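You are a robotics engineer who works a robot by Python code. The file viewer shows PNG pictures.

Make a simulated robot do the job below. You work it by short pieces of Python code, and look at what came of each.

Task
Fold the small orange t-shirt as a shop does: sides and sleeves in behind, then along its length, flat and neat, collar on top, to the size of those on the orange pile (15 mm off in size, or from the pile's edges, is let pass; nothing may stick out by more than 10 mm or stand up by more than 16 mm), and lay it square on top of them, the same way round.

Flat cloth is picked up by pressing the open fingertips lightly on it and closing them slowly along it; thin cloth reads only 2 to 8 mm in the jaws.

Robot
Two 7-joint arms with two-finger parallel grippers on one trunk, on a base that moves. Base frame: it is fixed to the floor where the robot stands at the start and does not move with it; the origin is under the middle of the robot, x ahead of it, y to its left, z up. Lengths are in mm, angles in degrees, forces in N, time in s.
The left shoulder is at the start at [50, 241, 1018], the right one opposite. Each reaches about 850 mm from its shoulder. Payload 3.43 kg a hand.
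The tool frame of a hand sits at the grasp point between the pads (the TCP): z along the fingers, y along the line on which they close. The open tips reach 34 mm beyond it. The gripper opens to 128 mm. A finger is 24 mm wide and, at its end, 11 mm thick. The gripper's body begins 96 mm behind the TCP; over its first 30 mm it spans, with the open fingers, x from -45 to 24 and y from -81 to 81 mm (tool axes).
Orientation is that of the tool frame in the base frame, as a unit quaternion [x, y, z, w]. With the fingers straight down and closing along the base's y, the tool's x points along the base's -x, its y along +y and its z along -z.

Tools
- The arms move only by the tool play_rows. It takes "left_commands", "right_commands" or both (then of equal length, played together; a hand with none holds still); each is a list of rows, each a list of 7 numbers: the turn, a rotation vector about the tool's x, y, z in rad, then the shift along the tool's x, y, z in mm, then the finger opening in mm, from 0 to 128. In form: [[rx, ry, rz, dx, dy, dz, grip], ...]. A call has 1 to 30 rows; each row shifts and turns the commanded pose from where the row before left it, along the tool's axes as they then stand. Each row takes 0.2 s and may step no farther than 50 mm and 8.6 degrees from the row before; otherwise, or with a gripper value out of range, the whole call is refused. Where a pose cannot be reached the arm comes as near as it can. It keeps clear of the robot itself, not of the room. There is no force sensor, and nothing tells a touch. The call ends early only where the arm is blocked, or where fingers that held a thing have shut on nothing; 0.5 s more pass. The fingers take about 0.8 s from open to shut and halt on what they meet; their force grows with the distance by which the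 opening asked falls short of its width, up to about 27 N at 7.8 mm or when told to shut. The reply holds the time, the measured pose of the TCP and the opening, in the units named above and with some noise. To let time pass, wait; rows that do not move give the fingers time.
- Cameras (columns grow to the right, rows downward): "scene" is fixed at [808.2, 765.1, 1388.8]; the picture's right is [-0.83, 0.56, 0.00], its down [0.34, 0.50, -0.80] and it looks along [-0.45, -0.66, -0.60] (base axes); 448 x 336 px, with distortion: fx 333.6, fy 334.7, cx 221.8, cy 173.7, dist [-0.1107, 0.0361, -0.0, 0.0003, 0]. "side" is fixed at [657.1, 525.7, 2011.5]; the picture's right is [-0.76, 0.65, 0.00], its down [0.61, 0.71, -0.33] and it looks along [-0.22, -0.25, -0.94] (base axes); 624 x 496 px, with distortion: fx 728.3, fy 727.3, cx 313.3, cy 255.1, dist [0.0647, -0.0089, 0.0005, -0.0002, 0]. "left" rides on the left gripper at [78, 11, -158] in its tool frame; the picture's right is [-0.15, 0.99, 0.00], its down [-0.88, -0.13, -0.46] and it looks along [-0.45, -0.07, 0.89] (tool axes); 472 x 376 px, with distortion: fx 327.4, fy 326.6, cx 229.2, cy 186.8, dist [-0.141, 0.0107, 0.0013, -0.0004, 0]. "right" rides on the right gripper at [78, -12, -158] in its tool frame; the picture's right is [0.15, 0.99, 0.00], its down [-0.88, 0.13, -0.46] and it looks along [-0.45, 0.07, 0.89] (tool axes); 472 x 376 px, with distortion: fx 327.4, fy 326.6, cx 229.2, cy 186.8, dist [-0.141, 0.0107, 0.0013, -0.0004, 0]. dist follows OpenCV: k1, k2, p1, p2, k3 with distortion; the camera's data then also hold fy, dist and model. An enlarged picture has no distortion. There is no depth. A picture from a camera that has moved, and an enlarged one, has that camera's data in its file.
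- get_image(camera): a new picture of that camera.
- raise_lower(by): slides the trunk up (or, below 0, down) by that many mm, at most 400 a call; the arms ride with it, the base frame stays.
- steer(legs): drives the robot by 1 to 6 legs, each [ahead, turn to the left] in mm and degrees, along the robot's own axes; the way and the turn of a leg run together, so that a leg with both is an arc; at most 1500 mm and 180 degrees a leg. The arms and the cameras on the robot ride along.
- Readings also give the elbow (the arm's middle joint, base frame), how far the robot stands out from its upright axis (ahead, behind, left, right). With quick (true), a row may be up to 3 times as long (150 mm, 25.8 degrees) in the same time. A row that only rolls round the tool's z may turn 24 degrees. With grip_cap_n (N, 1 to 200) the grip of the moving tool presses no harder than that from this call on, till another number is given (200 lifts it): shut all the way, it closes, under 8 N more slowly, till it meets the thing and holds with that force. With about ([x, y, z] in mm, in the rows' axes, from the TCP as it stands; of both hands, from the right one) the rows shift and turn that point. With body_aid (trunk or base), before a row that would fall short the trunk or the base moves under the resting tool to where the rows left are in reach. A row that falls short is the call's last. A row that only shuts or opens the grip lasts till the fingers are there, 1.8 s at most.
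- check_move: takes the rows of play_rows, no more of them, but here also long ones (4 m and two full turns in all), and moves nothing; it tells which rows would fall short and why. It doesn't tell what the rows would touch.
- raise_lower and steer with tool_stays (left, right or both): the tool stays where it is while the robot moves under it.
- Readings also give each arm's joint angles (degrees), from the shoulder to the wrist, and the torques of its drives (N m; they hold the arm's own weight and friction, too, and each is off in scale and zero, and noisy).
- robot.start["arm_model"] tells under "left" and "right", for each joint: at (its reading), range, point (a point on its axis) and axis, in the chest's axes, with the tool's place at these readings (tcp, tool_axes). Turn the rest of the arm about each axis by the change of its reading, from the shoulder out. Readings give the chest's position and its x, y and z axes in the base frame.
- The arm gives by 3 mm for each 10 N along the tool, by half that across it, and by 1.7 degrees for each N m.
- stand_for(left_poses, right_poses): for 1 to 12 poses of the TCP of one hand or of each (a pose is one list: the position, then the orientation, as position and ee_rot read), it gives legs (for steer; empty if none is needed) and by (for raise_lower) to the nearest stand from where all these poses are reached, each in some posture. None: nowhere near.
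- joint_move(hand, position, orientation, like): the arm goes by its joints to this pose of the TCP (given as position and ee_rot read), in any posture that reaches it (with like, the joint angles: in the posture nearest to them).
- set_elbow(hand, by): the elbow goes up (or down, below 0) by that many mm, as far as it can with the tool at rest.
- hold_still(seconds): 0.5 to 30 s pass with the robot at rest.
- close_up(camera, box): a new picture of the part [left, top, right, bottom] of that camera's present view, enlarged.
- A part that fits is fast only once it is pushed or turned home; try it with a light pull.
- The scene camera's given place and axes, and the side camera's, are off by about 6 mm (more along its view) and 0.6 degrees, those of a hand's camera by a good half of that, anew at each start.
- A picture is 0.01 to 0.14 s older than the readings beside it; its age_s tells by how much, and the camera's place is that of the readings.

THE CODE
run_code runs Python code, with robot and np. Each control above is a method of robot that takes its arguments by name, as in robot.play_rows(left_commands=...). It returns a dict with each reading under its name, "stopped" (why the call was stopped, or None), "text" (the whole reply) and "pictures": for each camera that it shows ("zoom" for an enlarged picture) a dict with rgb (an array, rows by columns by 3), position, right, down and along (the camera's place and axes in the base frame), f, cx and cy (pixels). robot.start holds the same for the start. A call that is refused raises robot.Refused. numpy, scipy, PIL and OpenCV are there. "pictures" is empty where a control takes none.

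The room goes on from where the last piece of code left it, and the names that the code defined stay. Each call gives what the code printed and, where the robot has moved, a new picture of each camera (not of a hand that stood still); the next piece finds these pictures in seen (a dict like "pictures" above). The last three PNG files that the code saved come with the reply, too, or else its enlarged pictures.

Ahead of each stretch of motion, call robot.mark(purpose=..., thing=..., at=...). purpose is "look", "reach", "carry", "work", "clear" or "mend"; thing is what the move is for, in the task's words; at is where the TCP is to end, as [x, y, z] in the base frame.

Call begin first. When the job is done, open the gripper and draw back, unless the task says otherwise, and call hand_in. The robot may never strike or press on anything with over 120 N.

Request:
begin()

```text
The code runs in /workdir/runs/start0.
clock: 0.0
left_position: [291.3, 330.3, 1066.4]
left_ee_rot: [-0.001, 1.0, 0.0, -0.002]
left_finger_gap: 128.0
left_joint angles: [9.1, 131.6, 23.4, 109.7, -38.8, 101.2, -149.3]
left_joint torques: [3.37, 9.02, 6.09, -2.91, -0.07, 0.05, 0.03]
left_elbow: [35.0, 468.0, 1230.0]
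right_position: [304.7, 11.5, 1112.0]
right_ee_rot: [0.0, 1.0, 0.0, 0.0]
right_finger_gap: 128.0
right_joint angles: [150.3, 8.2, -100.6, 81.7, -31.0, 98.9, -107.5]
right_joint torques: [7.99, 3.22, 3.22, -5.04, 0.06, 0.14, 0.02]
right_elbow: [207.0, -266.0, 1285.0]
trunk travel left (down, up): [-189.0, 212.0]
robot x, y, heading: [-0.7, -0.6, -0.0]
stands out: [350.0, 280.0, 540.0, 330.0]
chest position: [-0.0, -0.0, 1017.6]
chest axes: [[1.0, 0.0, 0.0], [0.0, 1.0, 0.0], [0.0, 0.0, 1.0]]
at 0 s; pictures: scene, right, left, side
```

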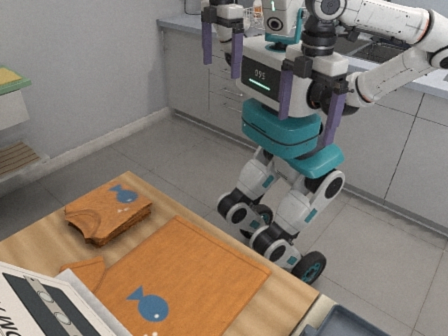

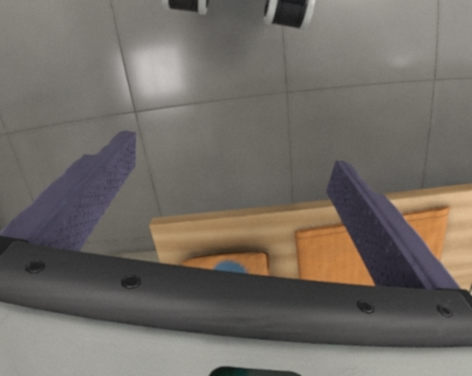

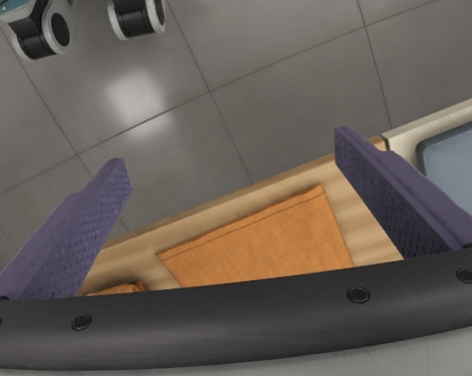

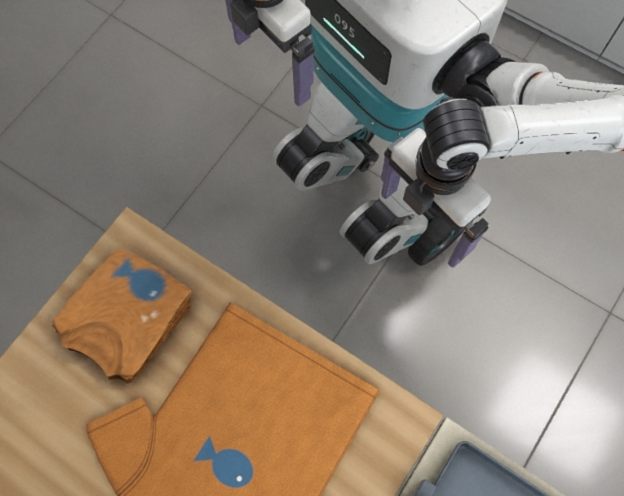

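```python
import cv2, json
from PIL import Image
print(robot.start.keys())
print(robot.start['text'])
for k,p in robot.start['pictures'].items():
    print(k,{a:b for a,b in p.items() if a!='rgb'})
print(robot.start['arm_model'])
z1=robot.close_up(camera='side',box=[0,180,420,496])
z2=robot.close_up(camera='scene',box=[0,150,300,336])
z3=robot.close_up(camera='side',box=[30,230,210,400])
for z in (z1,z2,z3):
    print({k:{a:(b if a!='rgb' else b.shape) for a,b in p.items()} for k,p in z['pictures'].items()})
```

```text
dict_keys(['stopped', 'text', 'clock', 'left_position', 'left_ee_rot', 'left_finger_gap', 'left_joint angles', 'left_joint torques', 'left_elbow', 'right_position', 'right_ee_rot', 'right_finger_gap', 'right_joint angles', 'right_joint torques', 'right_elbow', 'trunk travel left (down, up)', 'robot x, y, heading', 'stands out', 'chest position', 'chest axes', 'pictures', 'arm_model'])
clock: 0.0
left_position: [291.3, 330.3, 1066.4]
left_ee_rot: [-0.001, 1.0, 0.0, -0.002]
left_finger_gap: 128.0
left_joint angles: [9.1, 131.6, 23.4, 109.7, -38.8, 101.2, -149.3]
left_joint torques: [3.37, 9.02, 6.09, -2.91, -0.07, 0.05, 0.03]
left_elbow: [35.0, 468.0, 1230.0]
right_position: [304.7, 11.5, 1112.0]
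right_ee_rot: [0.0, 1.0, 0.0, 0.0]
right_finger_gap: 128.0
right_joint angles: [150.3, 8.2, -100.6, 81.7, -31.0, 98.9, -107.5]
right_joint torques: [7.99, 3.22, 3.22, -5.04, 0.06, 0.14, 0.02]
right_elbow: [207.0, -266.0, 1285.0]
trunk travel left (down, up): [-189.0, 212.0]
robot x, y, heading: [-0.7, -0.6, -0.0]
stands out: [350.0, 280.0, 540.0, 330.0]
chest position: [-0.0, -0.0, 1017.6]
chest axes: [[1.0, 0.0, 0.0], [0.0, 1.0, 0.0], [0.0, 0.0, 1.0]]
scene {'position': array([ 808.2,  765.1, 1388.8]), 'right': array([-0.8281,  0.5606,  0.    ]), 'down': array([ 0.3386,  0.5002, -0.7969]), 'along': array([-0.4468, -0.6599, -0.6041]), 'f': 333.6, 'cx': 221.8, 'cy': 173.7, 'fy': 334.7, 'dist': array([-0.1107,  0.0361, -0.    ,  0.0003,  0.    ]), 'model': 'radial', 'age_s': 0.038}
right {'position': array([ 2.2630e+02, -9.0000e-01,  1.2702e+03]), 'right': array([-0.1465,  0.9892,  0.0013]), 'down': array([0.8814, 0.1301, 0.4539]), 'along': array([ 0.4488,  0.0677, -0.891 ]), 'f': 327.4, 'cx': 229.2, 'cy': 186.8, 'fy': 326.6, 'dist': array([-0.141 ,  0.0107,  0.0013, -0.0004,  0.    ]), 'model': 'radial', 'age_s': 0.016}
left {'position': array([ 214.1,  341.8, 1225.3]), 'right': array([0.1451, 0.9894, 0.0011]), 'down': array([ 0.8831, -0.13  ,  0.451 ]), 'along': array([ 0.4464, -0.0644, -0.8925]), 'f': 327.4, 'cx': 229.2, 'cy': 186.8, 'fy': 326.6, 'dist': array([-0.141 ,  0.0107,  0.0013, -0.0004,  0.    ]), 'model': 'radial', 'age_s': 0.02}
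side {'position': array([ 657.1,  525.7, 2011.5]), 'right': array([-0.7582,  0.652 ,  0.    ]), 'down': array([ 0.6144,  0.7144, -0.3348]), 'along': array([-0.2183, -0.2539, -0.9423]), 'f': 728.3, 'cx': 313.3, 'cy': 255.1, 'fy': 727.3, 'dist': array([ 0.0647, -0.0089,  0.0005, -0.0002,  0.    ]), 'model': 'radial', 'age_s': 0.03}
{'left': {'at': [9.08, 131.59, 23.37, 109.66, -38.78, 101.22, -149.27], 'range': [[-66.0, 170.0], [-23.0, 147.0], [-147.0, 147.0], [2.0, 144.0], [-164.0, 164.0], [-115.0, 115.0], [-172.0, 172.0]], 'point': [[50.0, 176.7, 0.0], [50.0, 241.1, 0.0], [40.3, 310.7, 61.0], [34.7, 467.7, 212.0], [119.6, 432.1, 245.7], [292.0, 330.2, 284.8], [291.8, 330.2, 229.8]], 'axis': [[0.0, -1.0, 0.0], [0.9875, 0.0, 0.1578], [0.1048, -0.7479, -0.6555], [0.5001, 0.6094, -0.6153], [-0.8448, 0.4996, -0.1917], [0.5092, 0.8607, -0.0007], [0.0028, -0.0008, 1.0]], 'slides': [False, False, False, False, False, False, False], 'tcp': [291.3, 330.3, 48.8], 'tool_axes': [[-1.0, -0.002, 0.0028], [-0.002, 1.0, 0.0008], [-0.0028, 0.0008, -1.0]]}, 'right': {'at': [150.31, 8.15, -100.57, 81.7, -31.05, 98.86, -107.52], 'range': [[-66.0, 170.0], [-23.0, 147.0], [-147.0, 147.0], [2.0, 144.0], [-164.0, 164.0], [-115.0, 115.0], [-172.0, 172.0]], 'point': [[50.0, -176.8, 0.0], [50.0, -241.2, 0.0], [95.6, -254.3, 80.0], [206.5, -265.7, 267.2], [244.1, -180.8, 298.9], [304.6, 11.5, 330.4], [304.6, 11.5, 275.4]], 'axis': [[0.0, -1.0, 0.0], [0.8688, 0.0, -0.4952], [0.4902, -0.1418, 0.86], [-0.8411, 0.1815, 0.5094], [0.2967, 0.9424, 0.1542], [-0.9538, 0.3004, -0.0002], [0.0002, 0.0, -1.0]], 'slides': [False, False, False, False, False, False, False], 'tcp': [304.7, 11.5, 94.4], 'tool_axes': [[-1.0, -0.0007, -0.0002], [-0.0007, 1.0, 0.0], [0.0002, 0.0, -1.0]]}}
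{'zoom': {'position': array([ 657.1,  525.7, 2011.5]), 'right': array([-0.7582,  0.652 ,  0.    ]), 'down': array([ 0.6144,  0.7144, -0.3348]), 'along': array([-0.2183, -0.2539, -0.9423]), 'f': 1092.3, 'cx': 464.1, 'cy': 125.2, 'age_s': 0.03, 'rgb': (497, 624, 3)}}
{'zoom': {'position': array([ 808.2,  765.1, 1388.8]), 'right': array([-0.8281,  0.5606,  0.    ]), 'down': array([ 0.3386,  0.5002, -0.7969]), 'along': array([-0.4468, -0.6599, -0.6041]), 'f': 470.3, 'cx': 334.2, 'cy': 70.5, 'age_s': 0.038, 'rgb': (333, 448, 3)}}
{'zoom': {'position': array([ 657.1,  525.7, 2011.5]), 'right': array([-0.7582,  0.652 ,  0.    ]), 'down': array([ 0.6144,  0.7144, -0.3348]), 'along': array([-0.2183, -0.2539, -0.9423]), 'f': 2132.3, 'cx': 873.2, 'cy': 73.4, 'age_s': 0.03, 'rgb': (497, 624, 3)}}
at 0 s; pictures: 002_zoom.png, 003_zoom.png, 004_zoom.png
```

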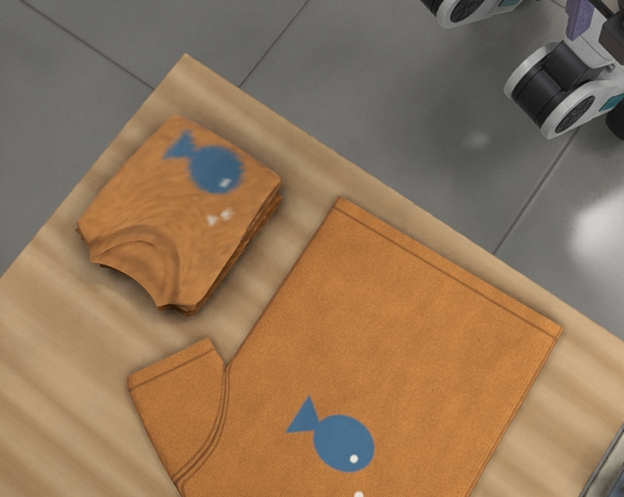

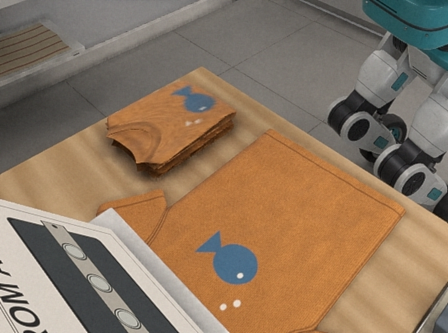

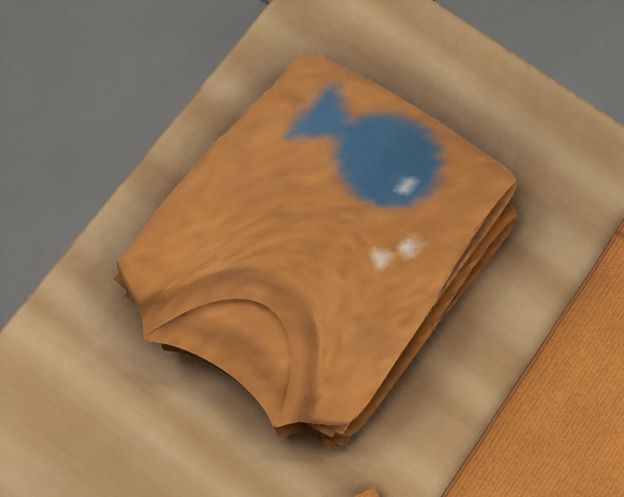

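```python
def ray(p,u,v):
    fx=p['f']; fy=p.get('fy',fx)
    if 'dist' in p and p['dist'] is not None:
        K=np.array([[fx,0,p['cx']],[0,fy,p['cy']],[0,0,1]])
        xy=cv2.undistortPointsIter(np.array([[[u,v]]],float),K,np.array(p['dist']),None,None,(cv2.TERM_CRITERIA_COUNT|cv2.TERM_CRITERIA_EPS,50,1e-9))[0,0]
    else:
        xy=((u-p['cx'])/fx,(v-p['cy'])/fy)
    d=np.array(p['right'])*xy[0]+np.array(p['down'])*xy[1]+np.array(p['along'])
    return np.array(p['position'],float),d/np.linalg.norm(d)
def onz(p,u,v,z):
    o,d=ray(p,u,v); return o+d*(z-o[2])/d[2]
def tri(*obs):
    A=np.zeros((3,3));b=np.zeros(3);rs=[]
    for p,u,v in obs:
        o,d=ray(p,u,v);M=np.eye(3)-np.outer(d,d);A+=M;b+=M@o;rs.append((M,o))
    X=np.linalg.solve(A,b)
    return X,[float(np.linalg.norm(M@(X-o))) for M,o in rs]
def proj(p,X):
    X=np.asarray(X,float);d=X-np.array(p['position'])
    x=d@np.array(p['right']);y=d@np.array(p['down']);z=d@np.array(p['along'])
    x=x/z;y=y/z
    if 'dist' in p and p['dist'] is not None:
        k1,k2,p1,p2,k3=p['dist'];r2=x*x+y*y
        rad=1+k1*r2+k2*r2*r2+k3*r2**3
        x,y=x*rad+2*p1*x*y+p2*(r2+2*x*x),y*rad+p1*(r2+2*y*y)+2*p2*x*y
    return np.stack([p['f']*x+p['cx'],p.get('fy',p['f'])*y+p['cy']],-1)
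def ortho(p,z,x0,x1,y0,y1,s=2.0,grid=50,name=None):
    # picture: up = +x, left = +y
    xs=np.arange(x1,x0,-1/s);ys=np.arange(y1,y0,-1/s)
    X,Y=np.meshgrid(xs,ys,indexing='ij')
    P=np.stack([X,Y,np.full_like(X,z)],-1)
    uv=proj(p,P).astype(np.float32)
    im=cv2.remap(np.ascontiguousarray(p['rgb']),uv[...,0],uv[...,1],cv2.INTER_CUBIC)
    d=P-np.array(p['position']); zz=d@np.array(p['along'])
    rr=np.hypot(d@np.array(p['right']),d@np.array(p['down']))/np.maximum(zz,1e-6)
    im[(zz<=0)|(rr>1.25)]=0
    if grid:
        im=im.copy()
        ov=im.copy()
        for x in range(int(np.ceil(x0/grid))*grid,int(x1)+1,grid):
            r=int(round((x1-x)*s));cv2.line(ov,(0,r),(im.shape[1],r),(255,255,255),1)
        for y in range(int(np.ceil(y0/grid))*grid,int(y1)+1,grid):
            c=int(round((y1-y)*s));cv2.line(ov,(c,0),(c,im.shape[0]),(255,255,255),1)
        im=cv2.addWeighted(ov,0.35,im,0.65,0)
        for x in range(int(np.ceil(x0/grid))*grid,int(x1)+1,grid):
            r=int(round((x1-x)*s));cv2.putText(im,str(x),(2,r-2),0,0.4,(0,255,255),1)
        for y in range(int(np.ceil(y0/grid))*grid,int(y1)+1,grid):
            c=int(round((y1-y)*s));cv2.putText(im,str(y),(c+2,12),0,0.4,(0,255,255),1)
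    if name: Image.fromarray(im).save(name)
    return im
a=z1['pictures']['zoom'];b=z2['pictures']['zoom'];c=z3['pictures']['zoom']
print('table corner',tri((a,186,54),(b,202,66)))
print('hem R',tri((a,340,197),(b,270,129)))
print('hem L',tri((a,564,328),(b,405,211)))
print('eye',tri((a,354,459),(b,240,275.5)))
print('sleeve',tri((a,209,338),(b,163,191)))
print('pile eye',tri((a,225,183),(b,202,107)))
print('pile corner',tri((a,281,177),(b,236,111)))
S=robot.start['pictures']
print('hemR hand',tri((S['left'],156,254),(S['right'],296,231),(a,340,197)))
print('hemL hand',tri((S['left'],322,184),(S['right'],449,208),(a,564,328)))
```

```text
table corner (array([ 571.27369397, -115.8509681 ,  748.44522697]), [4.046645384775978, 4.046645384776103])
hem R (array([540.86898122, 157.09252569, 752.67421119]), [3.9781084769023725, 3.9781084769022583])
hem L (array([443.47768875, 443.65919897, 745.37078106]), [6.728667237336991, 6.728667237336963])
eye (array([716.29347987, 403.0168211 , 763.90947995]), [4.700009318652547, 4.700009318652354])
sleeve (array([758.6382783 , 192.56011683, 758.32904203]), [4.036055099379315, 4.036055099379307])
pile eye (array([635.8690211 ,  68.14722558, 791.21279427]), [4.2013010864611315, 4.201301086461064])
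pile corner (array([581.38730324,  99.52638279, 776.80449407]), [4.628502832857172, 4.628502832857199])
hemR hand (array([541.05611152, 168.45339824, 786.76271547]), [0.8950519407741965, 0.7794369309607203, 0.6114896003392485])
hemL hand (array([449.5312892, 448.7179204, 786.7608602]), [1.0950794188819424, 5.284129305172482, 4.424849905161508])
at 0 s; pictures: none, as the robot has not moved
```

```python
i1=ortho(S['side'],782,350,1100,-200,750,s=1.0)
i2=ortho(S['scene'],782,350,1100,-200,750,s=1.0)
Image.fromarray(i1).save('o1.png');Image.fromarray(i2).save('o2.png')
z4=robot.close_up(camera='scene',box=[0,220,200,336])
Image.fromarray(z4['pictures']['zoom']['rgb']).resize((896,666),Image.BICUBIC).save('o3.png')
```

```text
at 0 s; pictures: o1.png, o2.png, o3.png
```

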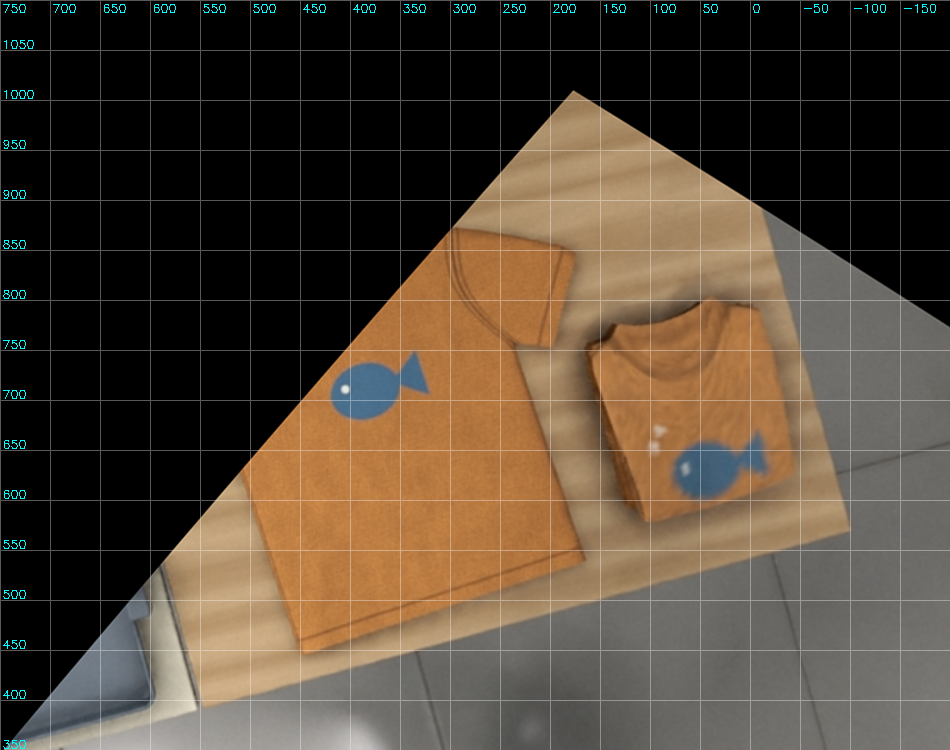

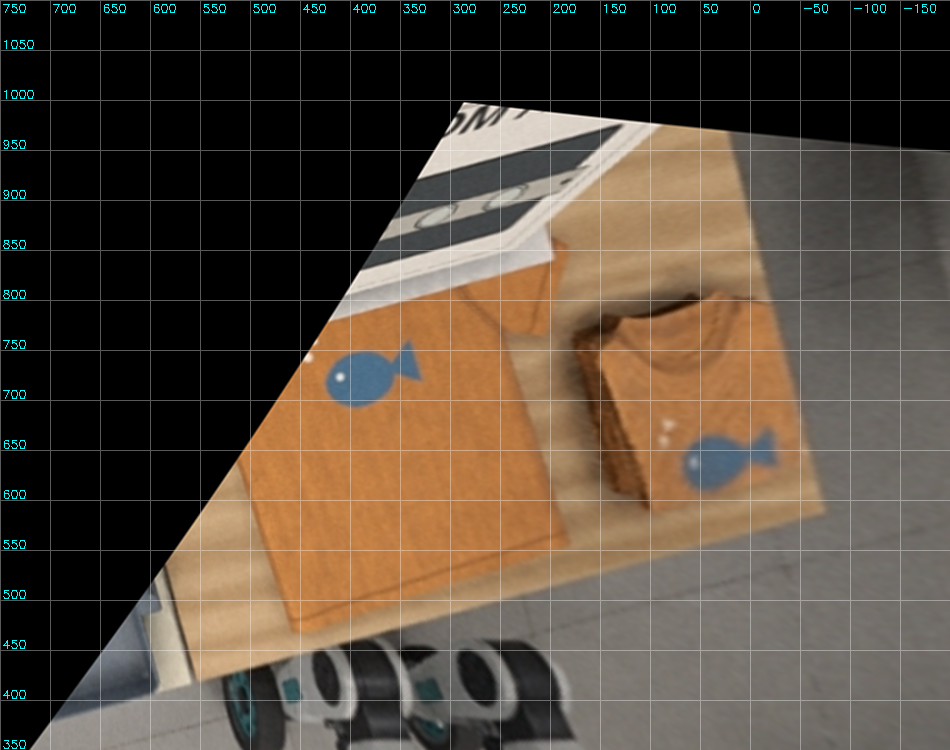

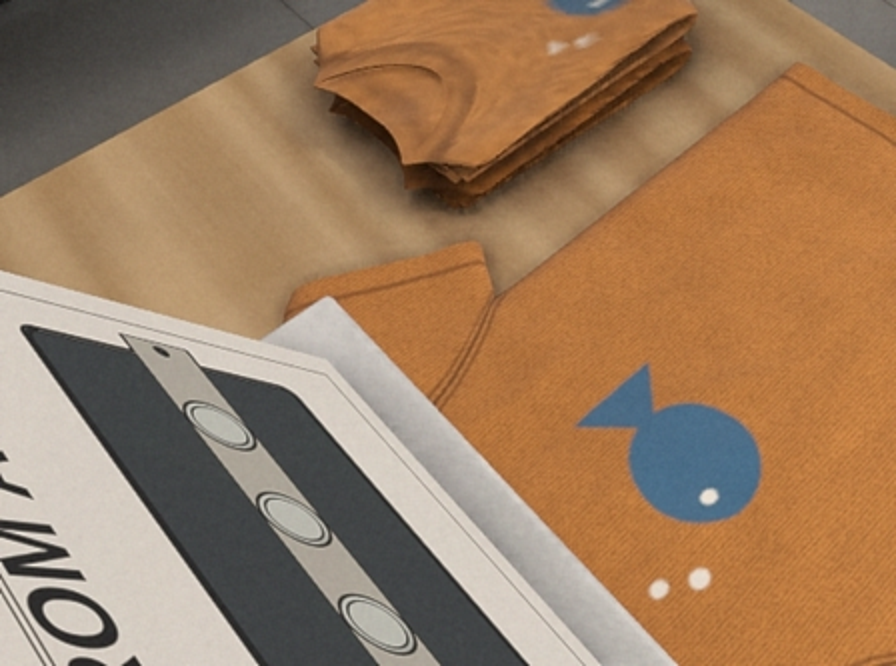

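```python
import time,os
print(os.cpu_count())
zz=z4['pictures']['zoom']
for nm,(u,v) in dict(corner=(165,148.5),edge=(337,333),box=(163,180)).items():
    o,d=ray(zz,u,v)
    for z in (1300,1200,1100,1000,950,900,850,800):
        X=o+d*(z-o[2])/d[2]
        print(nm,X.round(),proj(S['side'],X).round(),proj(S['left'],X).round())
z5=robot.close_up(camera='scene',box=[190,0,448,300])
Image.fromarray(z5['pictures']['zoom']['rgb']).resize((896,666),Image.BICUBIC).save('o3.png')
z6=robot.close_up(camera='side',box=[230,0,624,300])
Image.fromarray(z6['pictures']['zoom']['rgb']).resize((936,745),Image.BICUBIC).save('o4.png')
```

```text
2
corner [ 813.  682. 1300.] [293. 817.] [1109. 1268.]
corner [ 818.  589. 1200.] [229. 689.] [458. 526.]
corner [ 823.  496. 1100.] [184. 599.] [391. 498.]
corner [ 829.  403. 1000.] [150. 532.] [320. 451.]
corner [831. 357. 950.] [136. 505.] [289. 426.]
corner [834. 310. 900.] [123. 481.] [260. 403.]
corner [836. 264. 850.] [112. 459.] [235. 382.]
corner [839. 217. 800.] [102. 440.] [214. 363.]
edge [ 802.  722. 1300.] [336. 855.] [1522. 1603.]
edge [ 795.  674. 1200.] [304. 751.] [513. 505.]
edge [ 789.  625. 1100.] [281. 677.] [473. 465.]
edge [ 782.  577. 1000.] [264. 621.] [427. 419.]
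edge [778. 553. 950.] [257. 598.] [403. 395.]
edge [775. 529. 900.] [250. 578.] [380. 371.]
edge [772. 504. 850.] [244. 559.] [359. 349.]
edge [768. 480. 800.] [239. 543.] [339. 328.]
box [ 814.  688. 1300.] [296. 826.] [1135. 1285.]
box [ 822.  601. 1200.] [234. 703.] [464. 523.]
box [ 829.  514. 1100.] [190. 616.] [402. 496.]
box [ 836.  428. 1000.] [157. 552.] [335. 450.]
box [839. 384. 950.] [143. 526.] [304. 427.]
box [843. 341. 900.] [131. 502.] [277. 404.]
box [846. 297. 850.] [120. 481.] [253. 384.]
box [850. 254. 800.] [110. 463.] [231. 365.]
at 0 s; pictures: o3.png, o4.png
```

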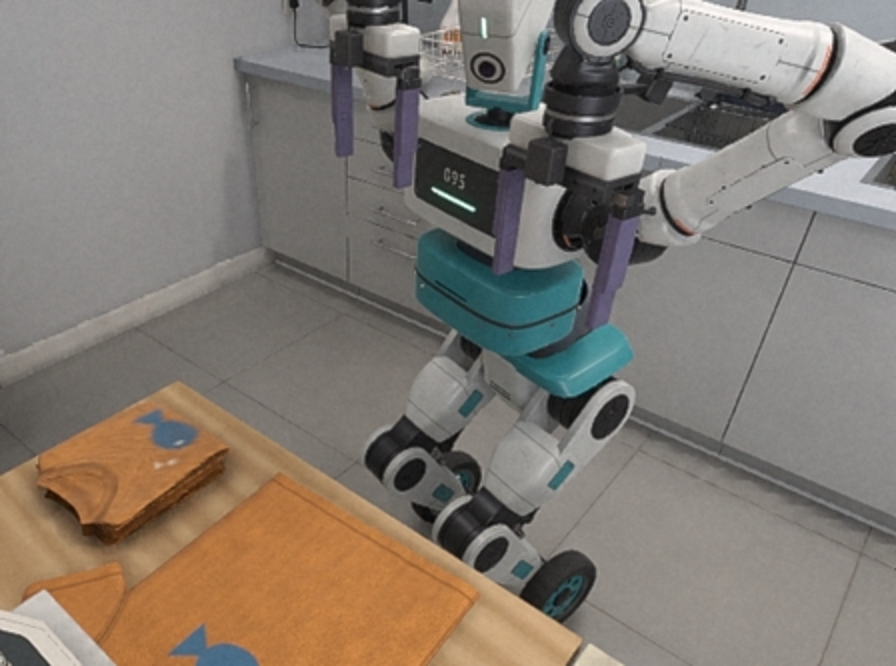

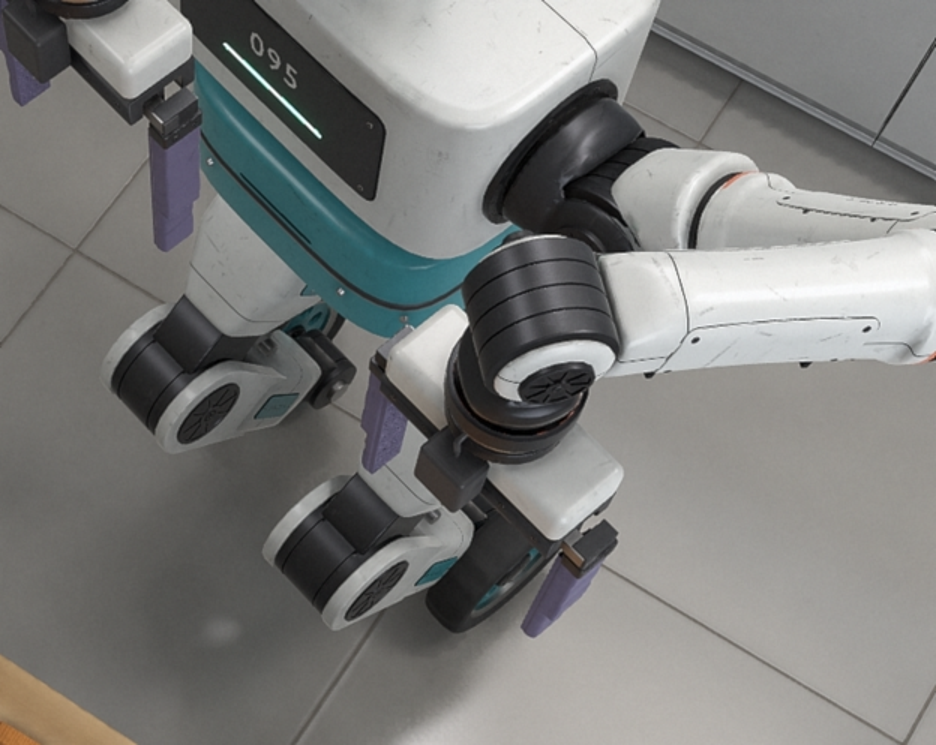

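```python
from scipy.spatial.transform import Rotation as Rot
from scipy.optimize import least_squares
AM=robot.start['arm_model']
def rodr(ax,t):
    x,y,z=ax;c=np.cos(t);s=np.sin(t);C=1-c
    return np.array([[c+x*x*C,x*y*C-z*s,x*z*C+y*s],[y*x*C+z*s,c+y*y*C,y*z*C-x*s],[z*x*C-y*s,z*y*C+x*s,c+z*z*C]])
_AM={h:dict(at=np.array(AM[h]['at']),pt=np.array(AM[h]['point']),ax=np.array(AM[h]['axis'])/np.linalg.norm(AM[h]['axis'],axis=1)[:,None],tcp=np.array(AM[h]['tcp']),R=np.array(AM[h]['tool_axes']).T,rg=np.array(AM[h]['range'])) for h in AM}
def fk(h,q,full=False):
    m=_AM[h];R=np.eye(3);t=np.zeros(3);pts=[];axs=[]
    for i in range(7):
        pts.append(R@m['pt'][i]+t);axs.append(R@m['ax'][i])
        Ri=rodr(m['ax'][i],np.radians(q[i]-m['at'][i]));ti=m['pt'][i]-Ri@m['pt'][i]
        t=R@ti+t;R=R@Ri
    p=R@m['tcp']+t;Rt=R@m['R']
    return (p,Rt,np.array(pts),np.array(axs)) if full else (p,Rt)
def ik(h,p,R,q0,it=60,margin=3):
    m=_AM[h];q=np.array(q0,float);lo=m['rg'][:,0]+margin;hi=m['rg'][:,1]-margin
    for k in range(it):
        pp,RR,pts,axs=fk(h,q,True)
        e=np.r_[(p-pp)/200,Rot.from_matrix(R@RR.T).as_rotvec()]
        if np.linalg.norm(e)<1e-3:break
        J=np.r_[np.cross(axs,pp-pts).T/200,axs.T]
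        W=np.ones(7)
        for _ in range(3):
            Jw=J*W;dq=W*(Jw.T@np.linalg.solve(Jw@Jw.T+1e-3*np.eye(6),e))
            bad=((q<=lo+1e-6)&(dq<0))|((q>=hi-1e-6)&(dq>0))
            if not bad.any():break
            W[bad]=0
        dq=np.degrees(dq);n=np.abs(dq).max()
        if n>15:dq*=15/n
        q=np.clip(q+dq,lo,hi)
    return q,np.linalg.norm(e[:3])*200,np.degrees(np.linalg.norm(e[3:]))
for h in AM:
    p,R,pts,axs=fk(h,AM[h]['at'],True);print(h,p,np.linalg.norm(pts[3]-pts[1]),np.linalg.norm(pts[5]-pts[3]))
    best=0
    for q4 in np.arange(2,40,2.):
        q=np.array(AM[h]['at']);q[3]=q4;p,R,pts,axs=fk(h,q,True);print((q4,round(np.linalg.norm(pts[5]-pts[1]))),end=' ')
    print()
e=z5['pictures']['zoom'];f=z6['pictures']['zoom']
print('waist L bolt/corner',tri((f,342/1.5,292/1.5),(e,483/2,328/2)))
print('knee L hub',tri((f,378/1.5,590/1.5),(e,492/2,552/2)))
print('knee R hub',tri((f,207/1.5,417/1.5),(e,408/2,474/2)))
print('screen corner',tri((f,372/1.5,198/1.5),(e,492/2,236/2)))
print('left finger tip',tri((f,532/1.5,634/1.5),(e,598/2,328/2)),tri((f,373/1.5,468/1.5),(e,502/2,271/2)))
```

```text
left [291.3 330.3  48.8] 310.6857737328827 300.6815258708124
(np.float64(2.0), 611) (np.float64(4.0), 611) (np.float64(6.0), 611) (np.float64(8.0), 611) (np.float64(10.0), 611) (np.float64(12.0), 611) (np.float64(14.0), 610) (np.float64(16.0), 610) (np.float64(18.0), 609) (np.float64(20.0), 608) (np.float64(22.0), 606) (np.float64(24.0), 605) (np.float64(26.0), 603) (np.float64(28.0), 602) (np.float64(30.0), 600) (np.float64(32.0), 597) (np.float64(34.0), 595) (np.float64(36.0), 593) (np.float64(38.0), 590) 
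right [304.7  11.5  94.4] 310.62572333919803 300.76184930938297
(np.float64(2.0), 611) (np.float64(4.0), 611) (np.float64(6.0), 611) (np.float64(8.0), 611) (np.float64(10.0), 611) (np.float64(12.0), 611) (np.float64(14.0), 610) (np.float64(16.0), 610) (np.float64(18.0), 609) (np.float64(20.0), 608) (np.float64(22.0), 607) (np.float64(24.0), 605) (np.float64(26.0), 603) (np.float64(28.0), 602) (np.float64(30.0), 600) (np.float64(32.0), 597) (np.float64(34.0), 595) (np.float64(36.0), 593) (np.float64(38.0), 590) 
waist L bolt/corner (array([108.19910543,  59.2269457 , 770.0527327 ]), [2.9598529047721605, 2.9598529047721067])
knee L hub (array([118.92459617, 169.89950929, 320.21241296]), [8.163805720981115, 8.163805720981157])
knee R hub (array([125.23303016, -94.21568389, 320.17071159]), [9.117343152283896, 9.117343152283793])
screen corner (array([124.24970392,  80.27331295, 946.94297307]), [8.220461764372116, 8.220461764372038])
left finger tip (array([ 284.43128186,  398.86496652, 1010.711844  ]), [1.381789586704702, 1.3817895867047059]) (array([ 284.03633857,  255.86802167, 1012.69840358]), [1.5500485148851455, 1.5500485148851453])
at 0 s; pictures: none, as the robot has not moved
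```

```python
ZT=783.
TH=np.radians(18.5);H0=np.array([493,306,0.])
def Rz(t):return rodr((0,0,1),t)
def sh2b(a,l,z):return H0+Rz(TH)@np.array([a,l,0])+np.array([0,0,z])
R0=np.diag([-1.,1,-1])
def Rtool(yaw=0,roll=0,pitch=0):
    # yaw about z from shirt axis; roll about a (positive: fingers point to +l); pitch (positive: fingers point to +a)
    return Rz(TH)@rodr((1,0,0),np.radians(roll))@rodr((0,1,0),np.radians(-pitch))@Rz(np.radians(yaw))@R0
def tip2tcp(p,R):return p-34*R[:,2]
def side_poses(s,a):
    out=[]
    for l,z,r in [(s*80,0,0),(0,130,0),(-s*65,165,0),(0,70,-s*20),(s*55,8,-s*35),(s*100,60,-s*30)]:
        R=Rtool(roll=r);out.append((tip2tcp(sh2b(a,l,ZT+z),R),R))
    return out
def evalstand(ca,cl,hd,cz,seqs,verbose=False):
    C=sh2b(ca,cl,cz);Rb=Rz(TH+np.radians(hd));res={}
    for h,ps in seqs.items():
        q=np.array(AM[h]['at']);w=0;dmax=0;dmin=1e9;mm=1e9
        for p,R in ps:
            pl=Rb.T@(p-C);Rl=Rb.T@R
            q,ep,er=ik(h,pl,Rl,q);w=max(w,ep+er)
            d=np.linalg.norm(pl-236*Rl[:,2]-_AM[h]['pt'][1]);dmax=max(dmax,d);dmin=min(dmin,d)
            mm=min(mm,(q-_AM[h]['rg'][:,0]).min(),(_AM[h]['rg'][:,1]-q).min())
            if verbose:print(h,pl.round(),q.round(),round(ep,1),round(er,1),round(d))
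        res[h]=(round(w,1),round(dmin),round(dmax),round(mm))
    return res
seqs={'left':side_poses(-1,15)+side_poses(1,15),'right':side_poses(-1,360)+side_poses(1,360)}
n=np.array([.965,.262,0])
for ca in (-270,-300):
  for hd in (15,25,35,45):
    for cl in (-100,-30,40):
        print(ca,hd,cl,round(524-sh2b(ca,cl,0)@n),evalstand(ca,cl,hd,1060,seqs))
```

```text
-270 15 -100 232 {'left': (np.float64(185.4), 306, 485, 3), 'right': (np.float64(161.7), 526, 760, 3)}
-270 15 -30 236 {'left': (np.float64(232.2), 300, 541, 3), 'right': (np.float64(106.4), 520, 711, 3)}
-270 15 40 240 {'left': (np.float64(320.3), 304, 601, 3), 'right': (np.float64(50.5), 522, 665, 8)}
-270 25 -100 232 {'left': (np.float64(215.4), 347, 507, 3), 'right': (np.float64(98.3), 487, 719, 3)}
-270 25 -30 236 {'left': (np.float64(264.4), 343, 561, 3), 'right': (np.float64(53.1), 483, 669, 10)}
-270 25 40 240 {'left': (np.float64(372.8), 345, 618, 3), 'right': (np.float64(10.7), 488, 622, 9)}
-270 35 -100 232 {'left': (np.float64(274.9), 385, 526, 3), 'right': (np.float64(60.1), 452, 676, 10)}
-270 35 -30 236 {'left': (np.float64(457.6), 385, 577, 3), 'right': (np.float64(13.8), 452, 626, 7)}
-270 35 40 240 {'left': (np.float64(538.4), 384, 631, 3), 'right': (np.float64(0.2), 453, 580, 5)}
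-270 45 -100 232 {'left': (np.float64(320.7), 421, 541, 3), 'right': (np.float64(22.9), 424, 633, 3)}
-270 45 -30 236 {'left': (np.float64(500.5), 424, 588, 3), 'right': (np.float64(0.2), 429, 583, 3)}
-270 45 40 240 {'left': (np.float64(505.7), 421, 639, 3), 'right': (np.float64(0.1), 424, 538, 3)}
-300 15 -100 262 {'left': (np.float64(189.9), 336, 504, 3), 'right': (np.float64(192.1), 556, 781, 3)}
-300 15 -30 266 {'left': (np.float64(238.4), 330, 558, 3), 'right': (np.float64(118.5), 550, 733, 3)}
-300 15 40 270 {'left': (np.float64(288.8), 333, 616, 3), 'right': (np.float64(64.0), 552, 689, 3)}
-300 25 -100 262 {'left': (np.float64(221.8), 376, 528, 3), 'right': (np.float64(107.5), 517, 739, 3)}
-300 25 -30 266 {'left': (np.float64(299.7), 373, 580, 3), 'right': (np.float64(74.9), 513, 691, 3)}
-300 25 40 270 {'left': (np.float64(370.8), 375, 635, 3), 'right': (np.float64(31.5), 518, 646, 9)}
-300 35 -100 262 {'left': (np.float64(284.0), 415, 548, 3), 'right': (np.float64(80.3), 482, 697, 3)}
-300 35 -30 266 {'left': (np.float64(460.5), 414, 597, 3), 'right': (np.float64(35.5), 482, 648, 3)}
-300 35 40 270 {'left': (np.float64(545.4), 414, 649, 3), 'right': (np.float64(0.2), 483, 603, 6)}
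-300 45 -100 262 {'left': (np.float64(340.5), 451, 565, 3), 'right': (np.float64(41.3), 454, 654, 3)}
-300 45 -30 266 {'left': (np.float64(499.8), 454, 610, 3), 'right': (np.float64(0.2), 459, 606, 3)}
-300 45 40 270 {'left': (np.float64(584.4), 451, 659, 3), 'right': (np.float64(0.2), 454, 562, 3)}
at 0 s; pictures: none, as the robot has not moved
```

```python
np.set_printoptions(suppress=True,linewidth=160,precision=2)
print(evalstand(-280,0,35,1060,seqs,True))
def allik(h,p,R,n=40,seed=0):
    rng=np.random.default_rng(seed);m=_AM[h];out=[]
    for i in range(n):
        q,ep,er=ik(h,p,R,rng.uniform(m['rg'][:,0],m['rg'][:,1]))
        if ep+er<1:out.append(q)
    return out
C=sh2b(-280,0,1060);Rb=Rz(TH+np.radians(35))
p,R=seqs['left'][0]
for q in allik('left',Rb.T@(p-C),Rb.T@R,30):
    print(q.round(),fk('left',q,True)[2][3].round())
```

```text
left [ 196. -235. -243.] [ -63.  144.   69.  141.  -83.   30. -113.] 232.3 42.2 498
left [ 242. -169. -113.] [ -63.  144.   88.  139.  -74.   47. -109.] 138.9 36.9 469
left [ 279. -116.  -78.] [ -42.  144.   76.  119.  -60.   54. -110.] 164.7 41.4 453
left [ 235. -179. -175.] [-48. 144.  76. 129. -79.  55. -85.] 258.8 57.7 508
left [ 199. -230. -241.] [-48. 144.  76. 139. -90.  51. -88.] 309.1 61.0 589
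left [ 175. -265. -188.] [-46. 144.  81. 126. -80.  67. -57.] 408.1 83.2 606
left [ 288. -104. -243.] [ -63.  144.   66.  139.  -89.   41. -112.] 124.2 29.3 419
left [ 242. -169. -113.] [ -63.  144.   88.  139.  -75.   47. -108.] 138.7 36.9 469
left [ 204. -222.  -78.] [-63. 144. 104. 121. -79.  64. -83.] 273.6 56.4 513
left [ 248. -160. -175.] [ -63.  144.   74.  138.  -73.   33. -115.] 127.0 25.2 417
left [ 284. -108. -241.] [ -63.  144.   57.  133.  -60.   24. -139.] 103.0 15.9 396
left [ 309.  -73. -188.] [ -63.  144.   65.  126.  -53.   37. -143.] 63.9 13.6 393
right [ 478. -433. -243.] [ 123.   60. -139.   87.  -72.   72. -127.] 0.1 0.0 469
right [ 524. -367. -113.] [ 129.   45. -132.   76.  -62.   86. -125.] 0.0 0.0 506
right [ 562. -314.  -78.] [ 126.   34. -128.   63.  -57.   90. -125.] 0.0 0.0 540
right [ 518. -377. -175.] [ 125.   64. -130.   87.  -62.   68. -131.] 0.0 0.0 469
right [ 482. -428. -241.] [ 118.   81. -131.   89.  -54.   57. -153.] 0.1 0.0 465
right [ 457. -463. -188.] [ 129.   86. -129.   88.  -62.   73. -147.] 0.0 0.0 466
right [ 570. -302. -243.] [ 111.   34. -132.   70.  -62.   70. -121.] 0.0 0.0 524
right [ 524. -367. -113.] [ 130.   45. -133.   76.  -61.   86. -126.] 0.0 0.0 506
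right [ 487. -420.  -78.] [ 138.   53. -135.   78.  -64.   92. -130.] 0.2 0.0 498
right [ 531. -358. -175.] [ 119.   29. -137.   67.  -64.   90. -122.] 0.1 0.0 532
right [ 567. -306. -241.] [  97.    6. -140.   31.  -64.  101. -129.] 0.0 0.0 598
right [ 591. -271. -188.] [  94.   -4. -138.    7.  -64.  109. -140.] 0.7 0.2 613
{'left': (np.float64(491.4), 393, 606, 3), 'right': (np.float64(0.9), 465, 613, 5)}
at 0 s; pictures: none, as the robot has not moved
```

```python
def ikns(h,p,R,q0,it=40,margin=2,gain=0.3):
    # IK with null-space push from the joint limits
    m=_AM[h];q=np.array(q0,float);lo=m['rg'][:,0]+margin;hi=m['rg'][:,1]-margin
    for k in range(it):
        pp,RR,pts,axs=fk(h,q,True)
        e=np.r_[(p-pp)/200,Rot.from_matrix(R@RR.T).as_rotvec()]
        J=np.r_[np.cross(axs,pp-pts).T/200,axs.T]
        Jp=J.T@np.linalg.inv(J@J.T+1e-3*np.eye(6))
        g=np.exp(-(q-lo)/15)-np.exp(-(hi-q)/15)
        dq=np.degrees(Jp@e)+(np.eye(7)-Jp@J)@g*10*(k<it-8)
        n=np.abs(dq).max()
        if n>15:dq*=15/n
        q=np.clip(q+dq,lo,hi)
    return ik(h,p,R,q,it=15,margin=margin)
def qmargin(h,q):return min((q-_AM[h]['rg'][:,0]).min(),(_AM[h]['rg'][:,1]-q).min())
seedsL=[[9,131,23,110,-39,101,-149],[150,8,100,82,31,99,107],[60,40,60,90,30,80,60],[90,60,110,90,60,70,120],[30,20,20,100,10,-60,0],[90,60,110,90,-120,-70,-60]]
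t=time.time()
for zrel in (-200,-330):
    print('z',zrel)
    for x in range(650,199,-75):
        row=[]
        for y in range(400,-301,-100):
            best=-1;bq=None
            for s in seedsL[:4]:
                q,ep,er=ikns('left',np.array([x,y,zrel]),R0,s,it=25)
                if ep+er<1 and qmargin('left',q)>best:best=qmargin('left',q);bq=q
            row.append(int(best))
        print(x,row)
print(time.time()-t)
for P in ([300,0,-250],[300,200,-250],[550,200,-250]):
    print(P)
    for q in allik('left',np.array(P,float),R0,25):print(q.round(),fk('left',q,True)[2][3].round())
```

```text
z -200
650 [-1, 10, 2, -1, -1, -1, -1, -1]
575 [14, 2, -1, -1, -1, -1, -1, -1]
500 [10, 9, 2, -1, -1, -1, -1, -1]
425 [17, 16, 5, -1, -1, -1, -1, -1]
350 [22, 16, 10, -1, -1, 12, -1, -1]
275 [10, 2, -1, -1, 2, 6, -1, -1]
200 [-1, -1, -1, -1, 2, 10, -1, -1]
z -330
650 [-1, 4, -1, -1, -1, -1, -1, -1]
575 [15, 3, 2, -1, -1, -1, -1, -1]
500 [10, 2, -1, -1, -1, -1, -1, -1]
425 [12, 7, -1, -1, -1, -1, -1, -1]
350 [26, 14, 3, -1, -1, -1, -1, -1]
275 [13, 4, 4, -1, -1, -1, -1, -1]
200 [2, -1, -1, -1, -1, 13, -1, -1]
3.409686803817749
[300, 0, -250]
[ 85.  14. -89. 118. -94.  92. -76.] [355. 295. -25.]
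[ 122.    5. -119.  118.  -70.   55.  -81.] [320. 248. 154.]
[  76.   13.  -81.  118.   81. -101.  103.] [349. 292. -69.]
[  69.   11.  -75.  118.   76. -109.  102.] [ 338.  283. -107.]
[ 138.   -7. -132.  118.  133.  -37.   84.] [265. 188. 218.]
[  75.   13.  -80.  118. -100.  103.  -77.] [347. 290. -77.]
[300, 200, -250]
[ -48.  137.   40.  138.  -81.   57. -101.] [233. 445. 147.]
[  66.   56.  -68.  138.  -97.  101. -100.] [227. 486. -70.]
[ -41.  144.   32.  138.  -77.   48. -103.] [230. 415. 184.]
[-41. 144.  32. 139. 103. -48.  77.] [230. 417. 182.]
[ 123.   50. -129.  138.  -85.   66. -100.] [234. 468. 105.]
[ 108.   56. -112.  138.   91.  -78.   81.] [234. 486.  50.]
[  51.   50.  -51.  139.   79. -112.   78.] [ 221.  469. -123.]
[  51.   50.  -51.  139.   79. -112.   78.] [ 222.  470. -122.]
[ 135.   41. -143.  138.  100.  -54.   79.] [232. 436. 160.]
[-63. 127.  57. 139.  93. -71.  81.] [234. 477.  82.]
[550, 200, -250]
[  65.   26.  -50.   77. -120.  110. -142.] [ 315.  361. -109.]
[  77.   32.  -72.   77. -103.   99. -137.] [319. 388. -54.]
[ 117.   21. -141.   77.  129.  -61.   34.] [319. 338. 121.]
[ 116.   22. -138.   77.  -54.   63. -144.] [320. 345. 114.]
[  75.   31.  -68.   77.   74. -100.   42.] [318. 385. -63.]
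[ 89.  33. -91.  77.  90. -88.  44.] [320. 394.  -5.]
[  64.   25.  -48.   77.   58. -112.   37.] [ 314.  357. -115.]
at 0 s; pictures: none, as the robot has not moved
```

```python
QN=[125,25,-120,90,-60,70,-110]
for zrel in (-100,-250):
    print('z',zrel)
    for x in range(650,199,-75):
        row=[]
        for y in range(400,-301,-100):
            best=-1
            for s in (QN,[125,25,-120,90,120,-70,70]):
                q,ep,er=ikns('left',np.array([x,y,zrel]),R0,s,it=25)
                if ep+er<1 and qmargin('left',q)>best:best=qmargin('left',q)
            row.append(int(best))
        print(x,row)
def side_poses(s,a,tilt=30,pitch=0):
    out=[]
    for l,z,r,pp in [(s*80,0,0,0),(0,130,0,.5),(-s*65,160,0,.5),(0,70,-s*tilt*.6,1),(s*55,8,-s*tilt,1),(s*85,50,-s*tilt,1)]:
        R=Rtool(roll=r,pitch=pitch*pp);out.append((tip2tcp(sh2b(a,l,ZT+z),R),R))
    return out
def evalstand(ca,cl,hd,cz,seqs,verbose=False,q0=None):
    C=sh2b(ca,cl,cz);Rb=Rz(TH+np.radians(hd));res={}
    for h,ps in seqs.items():
        q=np.array(QN if q0 is None else q0[h],float);w=0;dmax=0;dmin=1e9;mm=1e9
        for p,R in ps:
            pl=Rb.T@(p-C);Rl=Rb.T@R
            q,ep,er=ikns(h,pl,Rl,q,it=18);w=max(w,ep+er)
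            d=np.linalg.norm(pl-236*Rl[:,2]-_AM[h]['pt'][1]);dmax=max(dmax,d);dmin=min(dmin,d)
            mm=min(mm,qmargin(h,q))
            if verbose:print(h,pl.round(),q.round(),round(ep,1),round(er,1),round(d),fk(h,q,True)[2][3].round())
        res[h]=(int(w),round(dmin),round(dmax),round(mm))
    return res
for s in (-1,1):
  seqs={'left':side_poses(s,15),'right':side_poses(s,355)}
  print('fold',s)
  for ca in (-260,):
    for hd in (10,20,30,40):
      for cl in (-200,-130,-60,10):
        print(ca,hd,cl,evalstand(ca,cl,hd,1080,seqs))
```

```text
z -100
650 [-1, -1, -1, -1, -1, -1, -1, -1]
575 [19, 21, 22, 23, 15, -1, -1, -1]
500 [18, 22, 25, 28, 27, 8, -1, -1]
425 [14, 20, 26, 31, 32, 15, -1, -1]
350 [7, 17, 22, 28, 36, 18, -1, -1]
275 [2, 8, 8, 14, 27, 18, -1, -1]
200 [2, -1, -1, 4, 18, 15, -1, -1]
z -250
650 [-1, 24, 26, -1, -1, -1, -1, -1]
575 [33, 34, 34, 36, 19, -1, -1, -1]
500 [32, 32, 32, 34, 28, 10, -1, -1]
425 [31, 31, 30, 32, 32, 15, -1, -1]
350 [24, 16, 15, 22, 33, 16, -1, -1]
275 [10, -1, -1, 8, 21, 13, -1, -1]
200 [-1, -1, -1, -1, 11, 8, -1, -1]
fold -1
-260 10 -200 {'left': (0, 290, 378, 13), 'right': (153, 564, 732, 2)}
-260 10 -130 {'left': (0, 303, 430, 6), 'right': (161, 542, 687, 2)}
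-260 10 -60 {'left': (17, 322, 487, 2), 'right': (161, 529, 646, 2)}
-260 10 10 {'left': (61, 355, 546, 2), 'right': (0, 524, 610, 12)}
-260 20 -200 {'left': (0, 330, 408, 9), 'right': (70, 521, 692, 2)}
-260 20 -130 {'left': (5, 341, 456, 2), 'right': (31, 500, 646, 12)}
-260 20 -60 {'left': (48, 358, 509, 2), 'right': (0, 488, 604, 17)}
-260 20 10 {'left': (95, 387, 567, 2), 'right': (0, 486, 569, 21)}
-260 30 -200 {'left': (0, 369, 434, 2), 'right': (35, 480, 650, 17)}
-260 30 -130 {'left': (33, 379, 479, 2), 'right': (0, 461, 604, 17)}
-260 30 -60 {'left': (78, 392, 529, 2), 'right': (0, 452, 563, 21)}
-260 30 10 {'left': (127, 417, 583, 2), 'right': (0, 454, 527, 22)}
-260 40 -200 {'left': (18, 404, 458, 2), 'right': (0, 442, 608, 16)}
-260 40 -130 {'left': (61, 414, 498, 2), 'right': (0, 426, 562, 21)}
-260 40 -60 {'left': (107, 424, 544, 2), 'right': (0, 422, 522, 21)}
-260 40 10 {'left': (155, 444, 594, 2), 'right': (0, 427, 488, 19)}
fold 1
-260 10 -200 {'left': (0, 271, 319, 9), 'right': (277, 652, 834, 2)}
-260 10 -130 {'left': (0, 271, 349, 9), 'right': (227, 615, 781, 2)}
-260 10 -60 {'left': (0, 270, 390, 9), 'right': (160, 585, 730, 2)}
-260 10 10 {'left': (0, 270, 439, 9), 'right': (97, 562, 684, 2)}
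-260 20 -200 {'left': (0, 314, 357, 17), 'right': (187, 610, 795, 2)}
-260 20 -130 {'left': (0, 313, 382, 18), 'right': (130, 573, 741, 2)}
-260 20 -60 {'left': (0, 313, 419, 18), 'right': (73, 543, 690, 2)}
-260 20 10 {'left': (0, 313, 464, 6), 'right': (28, 521, 642, 2)}
-260 30 -200 {'left': (0, 356, 399, 15), 'right': (119, 568, 754, 2)}
-260 30 -130 {'left': (0, 354, 413, 22), 'right': (79, 532, 699, 2)}
-260 30 -60 {'left': (0, 356, 446, 10), 'right': (33, 503, 647, 2)}
-260 30 10 {'left': (23, 353, 487, 2), 'right': (0, 483, 599, 9)}
-260 40 -200 {'left': (0, 398, 441, 11), 'right': (81, 527, 711, 4)}
-260 40 -130 {'left': (0, 393, 441, 13), 'right': (41, 493, 656, 2)}
-260 40 -60 {'left': (0, 397, 469, 2), 'right': (0, 466, 604, 7)}
-260 40 10 {'left': (56, 392, 506, 2), 'right': (0, 449, 556, 11)}
at 0 s; pictures: none, as the robot has not moved
```

```python
def ony(p,u,v,y):
    o,d=ray(p,u,v); return o+d*(y-o[1])/d[1]
for nm,(u,v) in dict(hiphub=(608,415),platefront=(567,398),plateback=(633,355),waistcorner=(520,335),wheel=(570,595)).items():
    print(nm,[ony(e,u/2,v/2,y).round() for y in (140,170,200,230)])
def side_poses(s,a,tilt=30,pitch=0,p0=0):
    out=[]
    for l,z,r,pp in [(s*80,0,0,0),(0,130,0,.7),(-s*65,160,0,1),(0,70,-s*tilt*.6,1),(s*55,8,-s*tilt,1),(s*85,50,-s*tilt,1)]:
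        R=Rtool(roll=r,pitch=p0+(pitch-p0)*pp);out.append((tip2tcp(sh2b(a,l,ZT+z),R),R))
    return out
for s in (-1,1):
  seqs={'left':side_poses(s,15),'right':side_poses(s,355,pitch=15)}
  print('fold',s)
  for ca,cz in ((-280,1100),):
    for hd in (15,22,29,36):
      for cl in (-170,-130,-90,-50):
        print(ca,hd,cl,evalstand(ca,cl,hd,cz,seqs))
```

```text
hiphub [array([-179.,  140.,  506.]), array([-132.,  170.,  548.]), array([-84., 200., 591.]), array([-37., 230., 633.])]
platefront [array([-38., 140., 611.]), array([  3., 170., 648.]), array([ 43., 200., 686.]), array([ 84., 230., 723.])]
plateback [array([-209.,  140.,  639.]), array([-160.,  170.,  675.]), array([-111.,  200.,  711.]), array([-62., 230., 747.])]
waistcorner [array([111., 140., 801.]), array([144., 170., 829.]), array([178., 200., 857.]), array([211., 230., 885.])]
wheel [array([-220.,  140., -108.]), array([-171.,  170.,  -36.]), array([-121.,  200.,   35.]), array([-72., 230., 107.])]
fold -1
-280 15 -170 {'left': (0, 329, 429, 8), 'right': (85, 489, 651, 2)}
-280 15 -130 {'left': (0, 333, 458, 2), 'right': (48, 476, 624, 7)}
-280 15 -90 {'left': (14, 341, 488, 2), 'right': (0, 466, 598, 14)}
-280 15 -50 {'left': (38, 354, 519, 2), 'right': (0, 460, 574, 24)}
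-280 22 -170 {'left': (0, 356, 449, 2), 'right': (11, 459, 623, 9)}
-280 22 -130 {'left': (11, 360, 476, 2), 'right': (0, 447, 595, 18)}
-280 22 -90 {'left': (35, 368, 505, 2), 'right': (0, 438, 569, 29)}
-280 22 -50 {'left': (60, 379, 535, 2), 'right': (0, 432, 545, 29)}
-280 29 -170 {'left': (8, 383, 467, 2), 'right': (0, 430, 593, 23)}
-280 29 -130 {'left': (31, 387, 492, 2), 'right': (0, 419, 566, 28)}
-280 29 -90 {'left': (56, 393, 520, 2), 'right': (0, 411, 540, 27)}
-280 29 -50 {'left': (82, 403, 548, 2), 'right': (0, 407, 515, 27)}
-280 36 -170 {'left': (28, 409, 483, 2), 'right': (0, 403, 564, 27)}
-280 36 -130 {'left': (51, 413, 507, 2), 'right': (0, 393, 536, 26)}
-280 36 -90 {'left': (77, 418, 533, 2), 'right': (0, 387, 510, 26)}
-280 36 -50 {'left': (103, 426, 560, 2), 'right': (0, 385, 486, 25)}
fold 1
-280 15 -170 {'left': (0, 309, 358, 17), 'right': (216, 568, 758, 2)}
-280 15 -130 {'left': (0, 311, 376, 18), 'right': (203, 546, 727, 2)}
-280 15 -90 {'left': (0, 317, 396, 19), 'right': (152, 527, 696, 2)}
-280 15 -50 {'left': (0, 312, 420, 18), 'right': (123, 509, 666, 2)}
-280 22 -170 {'left': (0, 339, 383, 20), 'right': (158, 539, 731, 2)}
-280 22 -130 {'left': (0, 340, 399, 24), 'right': (116, 517, 699, 2)}
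-280 22 -90 {'left': (0, 346, 418, 21), 'right': (75, 497, 668, 2)}
-280 22 -50 {'left': (0, 342, 440, 13), 'right': (36, 480, 638, 2)}
-280 29 -170 {'left': (0, 369, 406, 18), 'right': (88, 509, 702, 2)}
-280 29 -130 {'left': (0, 369, 421, 21), 'right': (43, 488, 670, 4)}
-280 29 -90 {'left': (0, 373, 439, 14), 'right': (25, 468, 638, 2)}
-280 29 -50 {'left': (0, 371, 459, 7), 'right': (0, 451, 608, 13)}
-280 36 -170 {'left': (0, 397, 431, 15), 'right': (40, 480, 672, 5)}
-280 36 -130 {'left': (0, 397, 442, 14), 'right': (26, 459, 640, 3)}
-280 36 -90 {'left': (0, 400, 458, 8), 'right': (0, 440, 609, 15)}
-280 36 -50 {'left': (3, 400, 477, 2), 'right': (0, 424, 578, 16)}
at 0 s; pictures: none, as the robot has not moved
```

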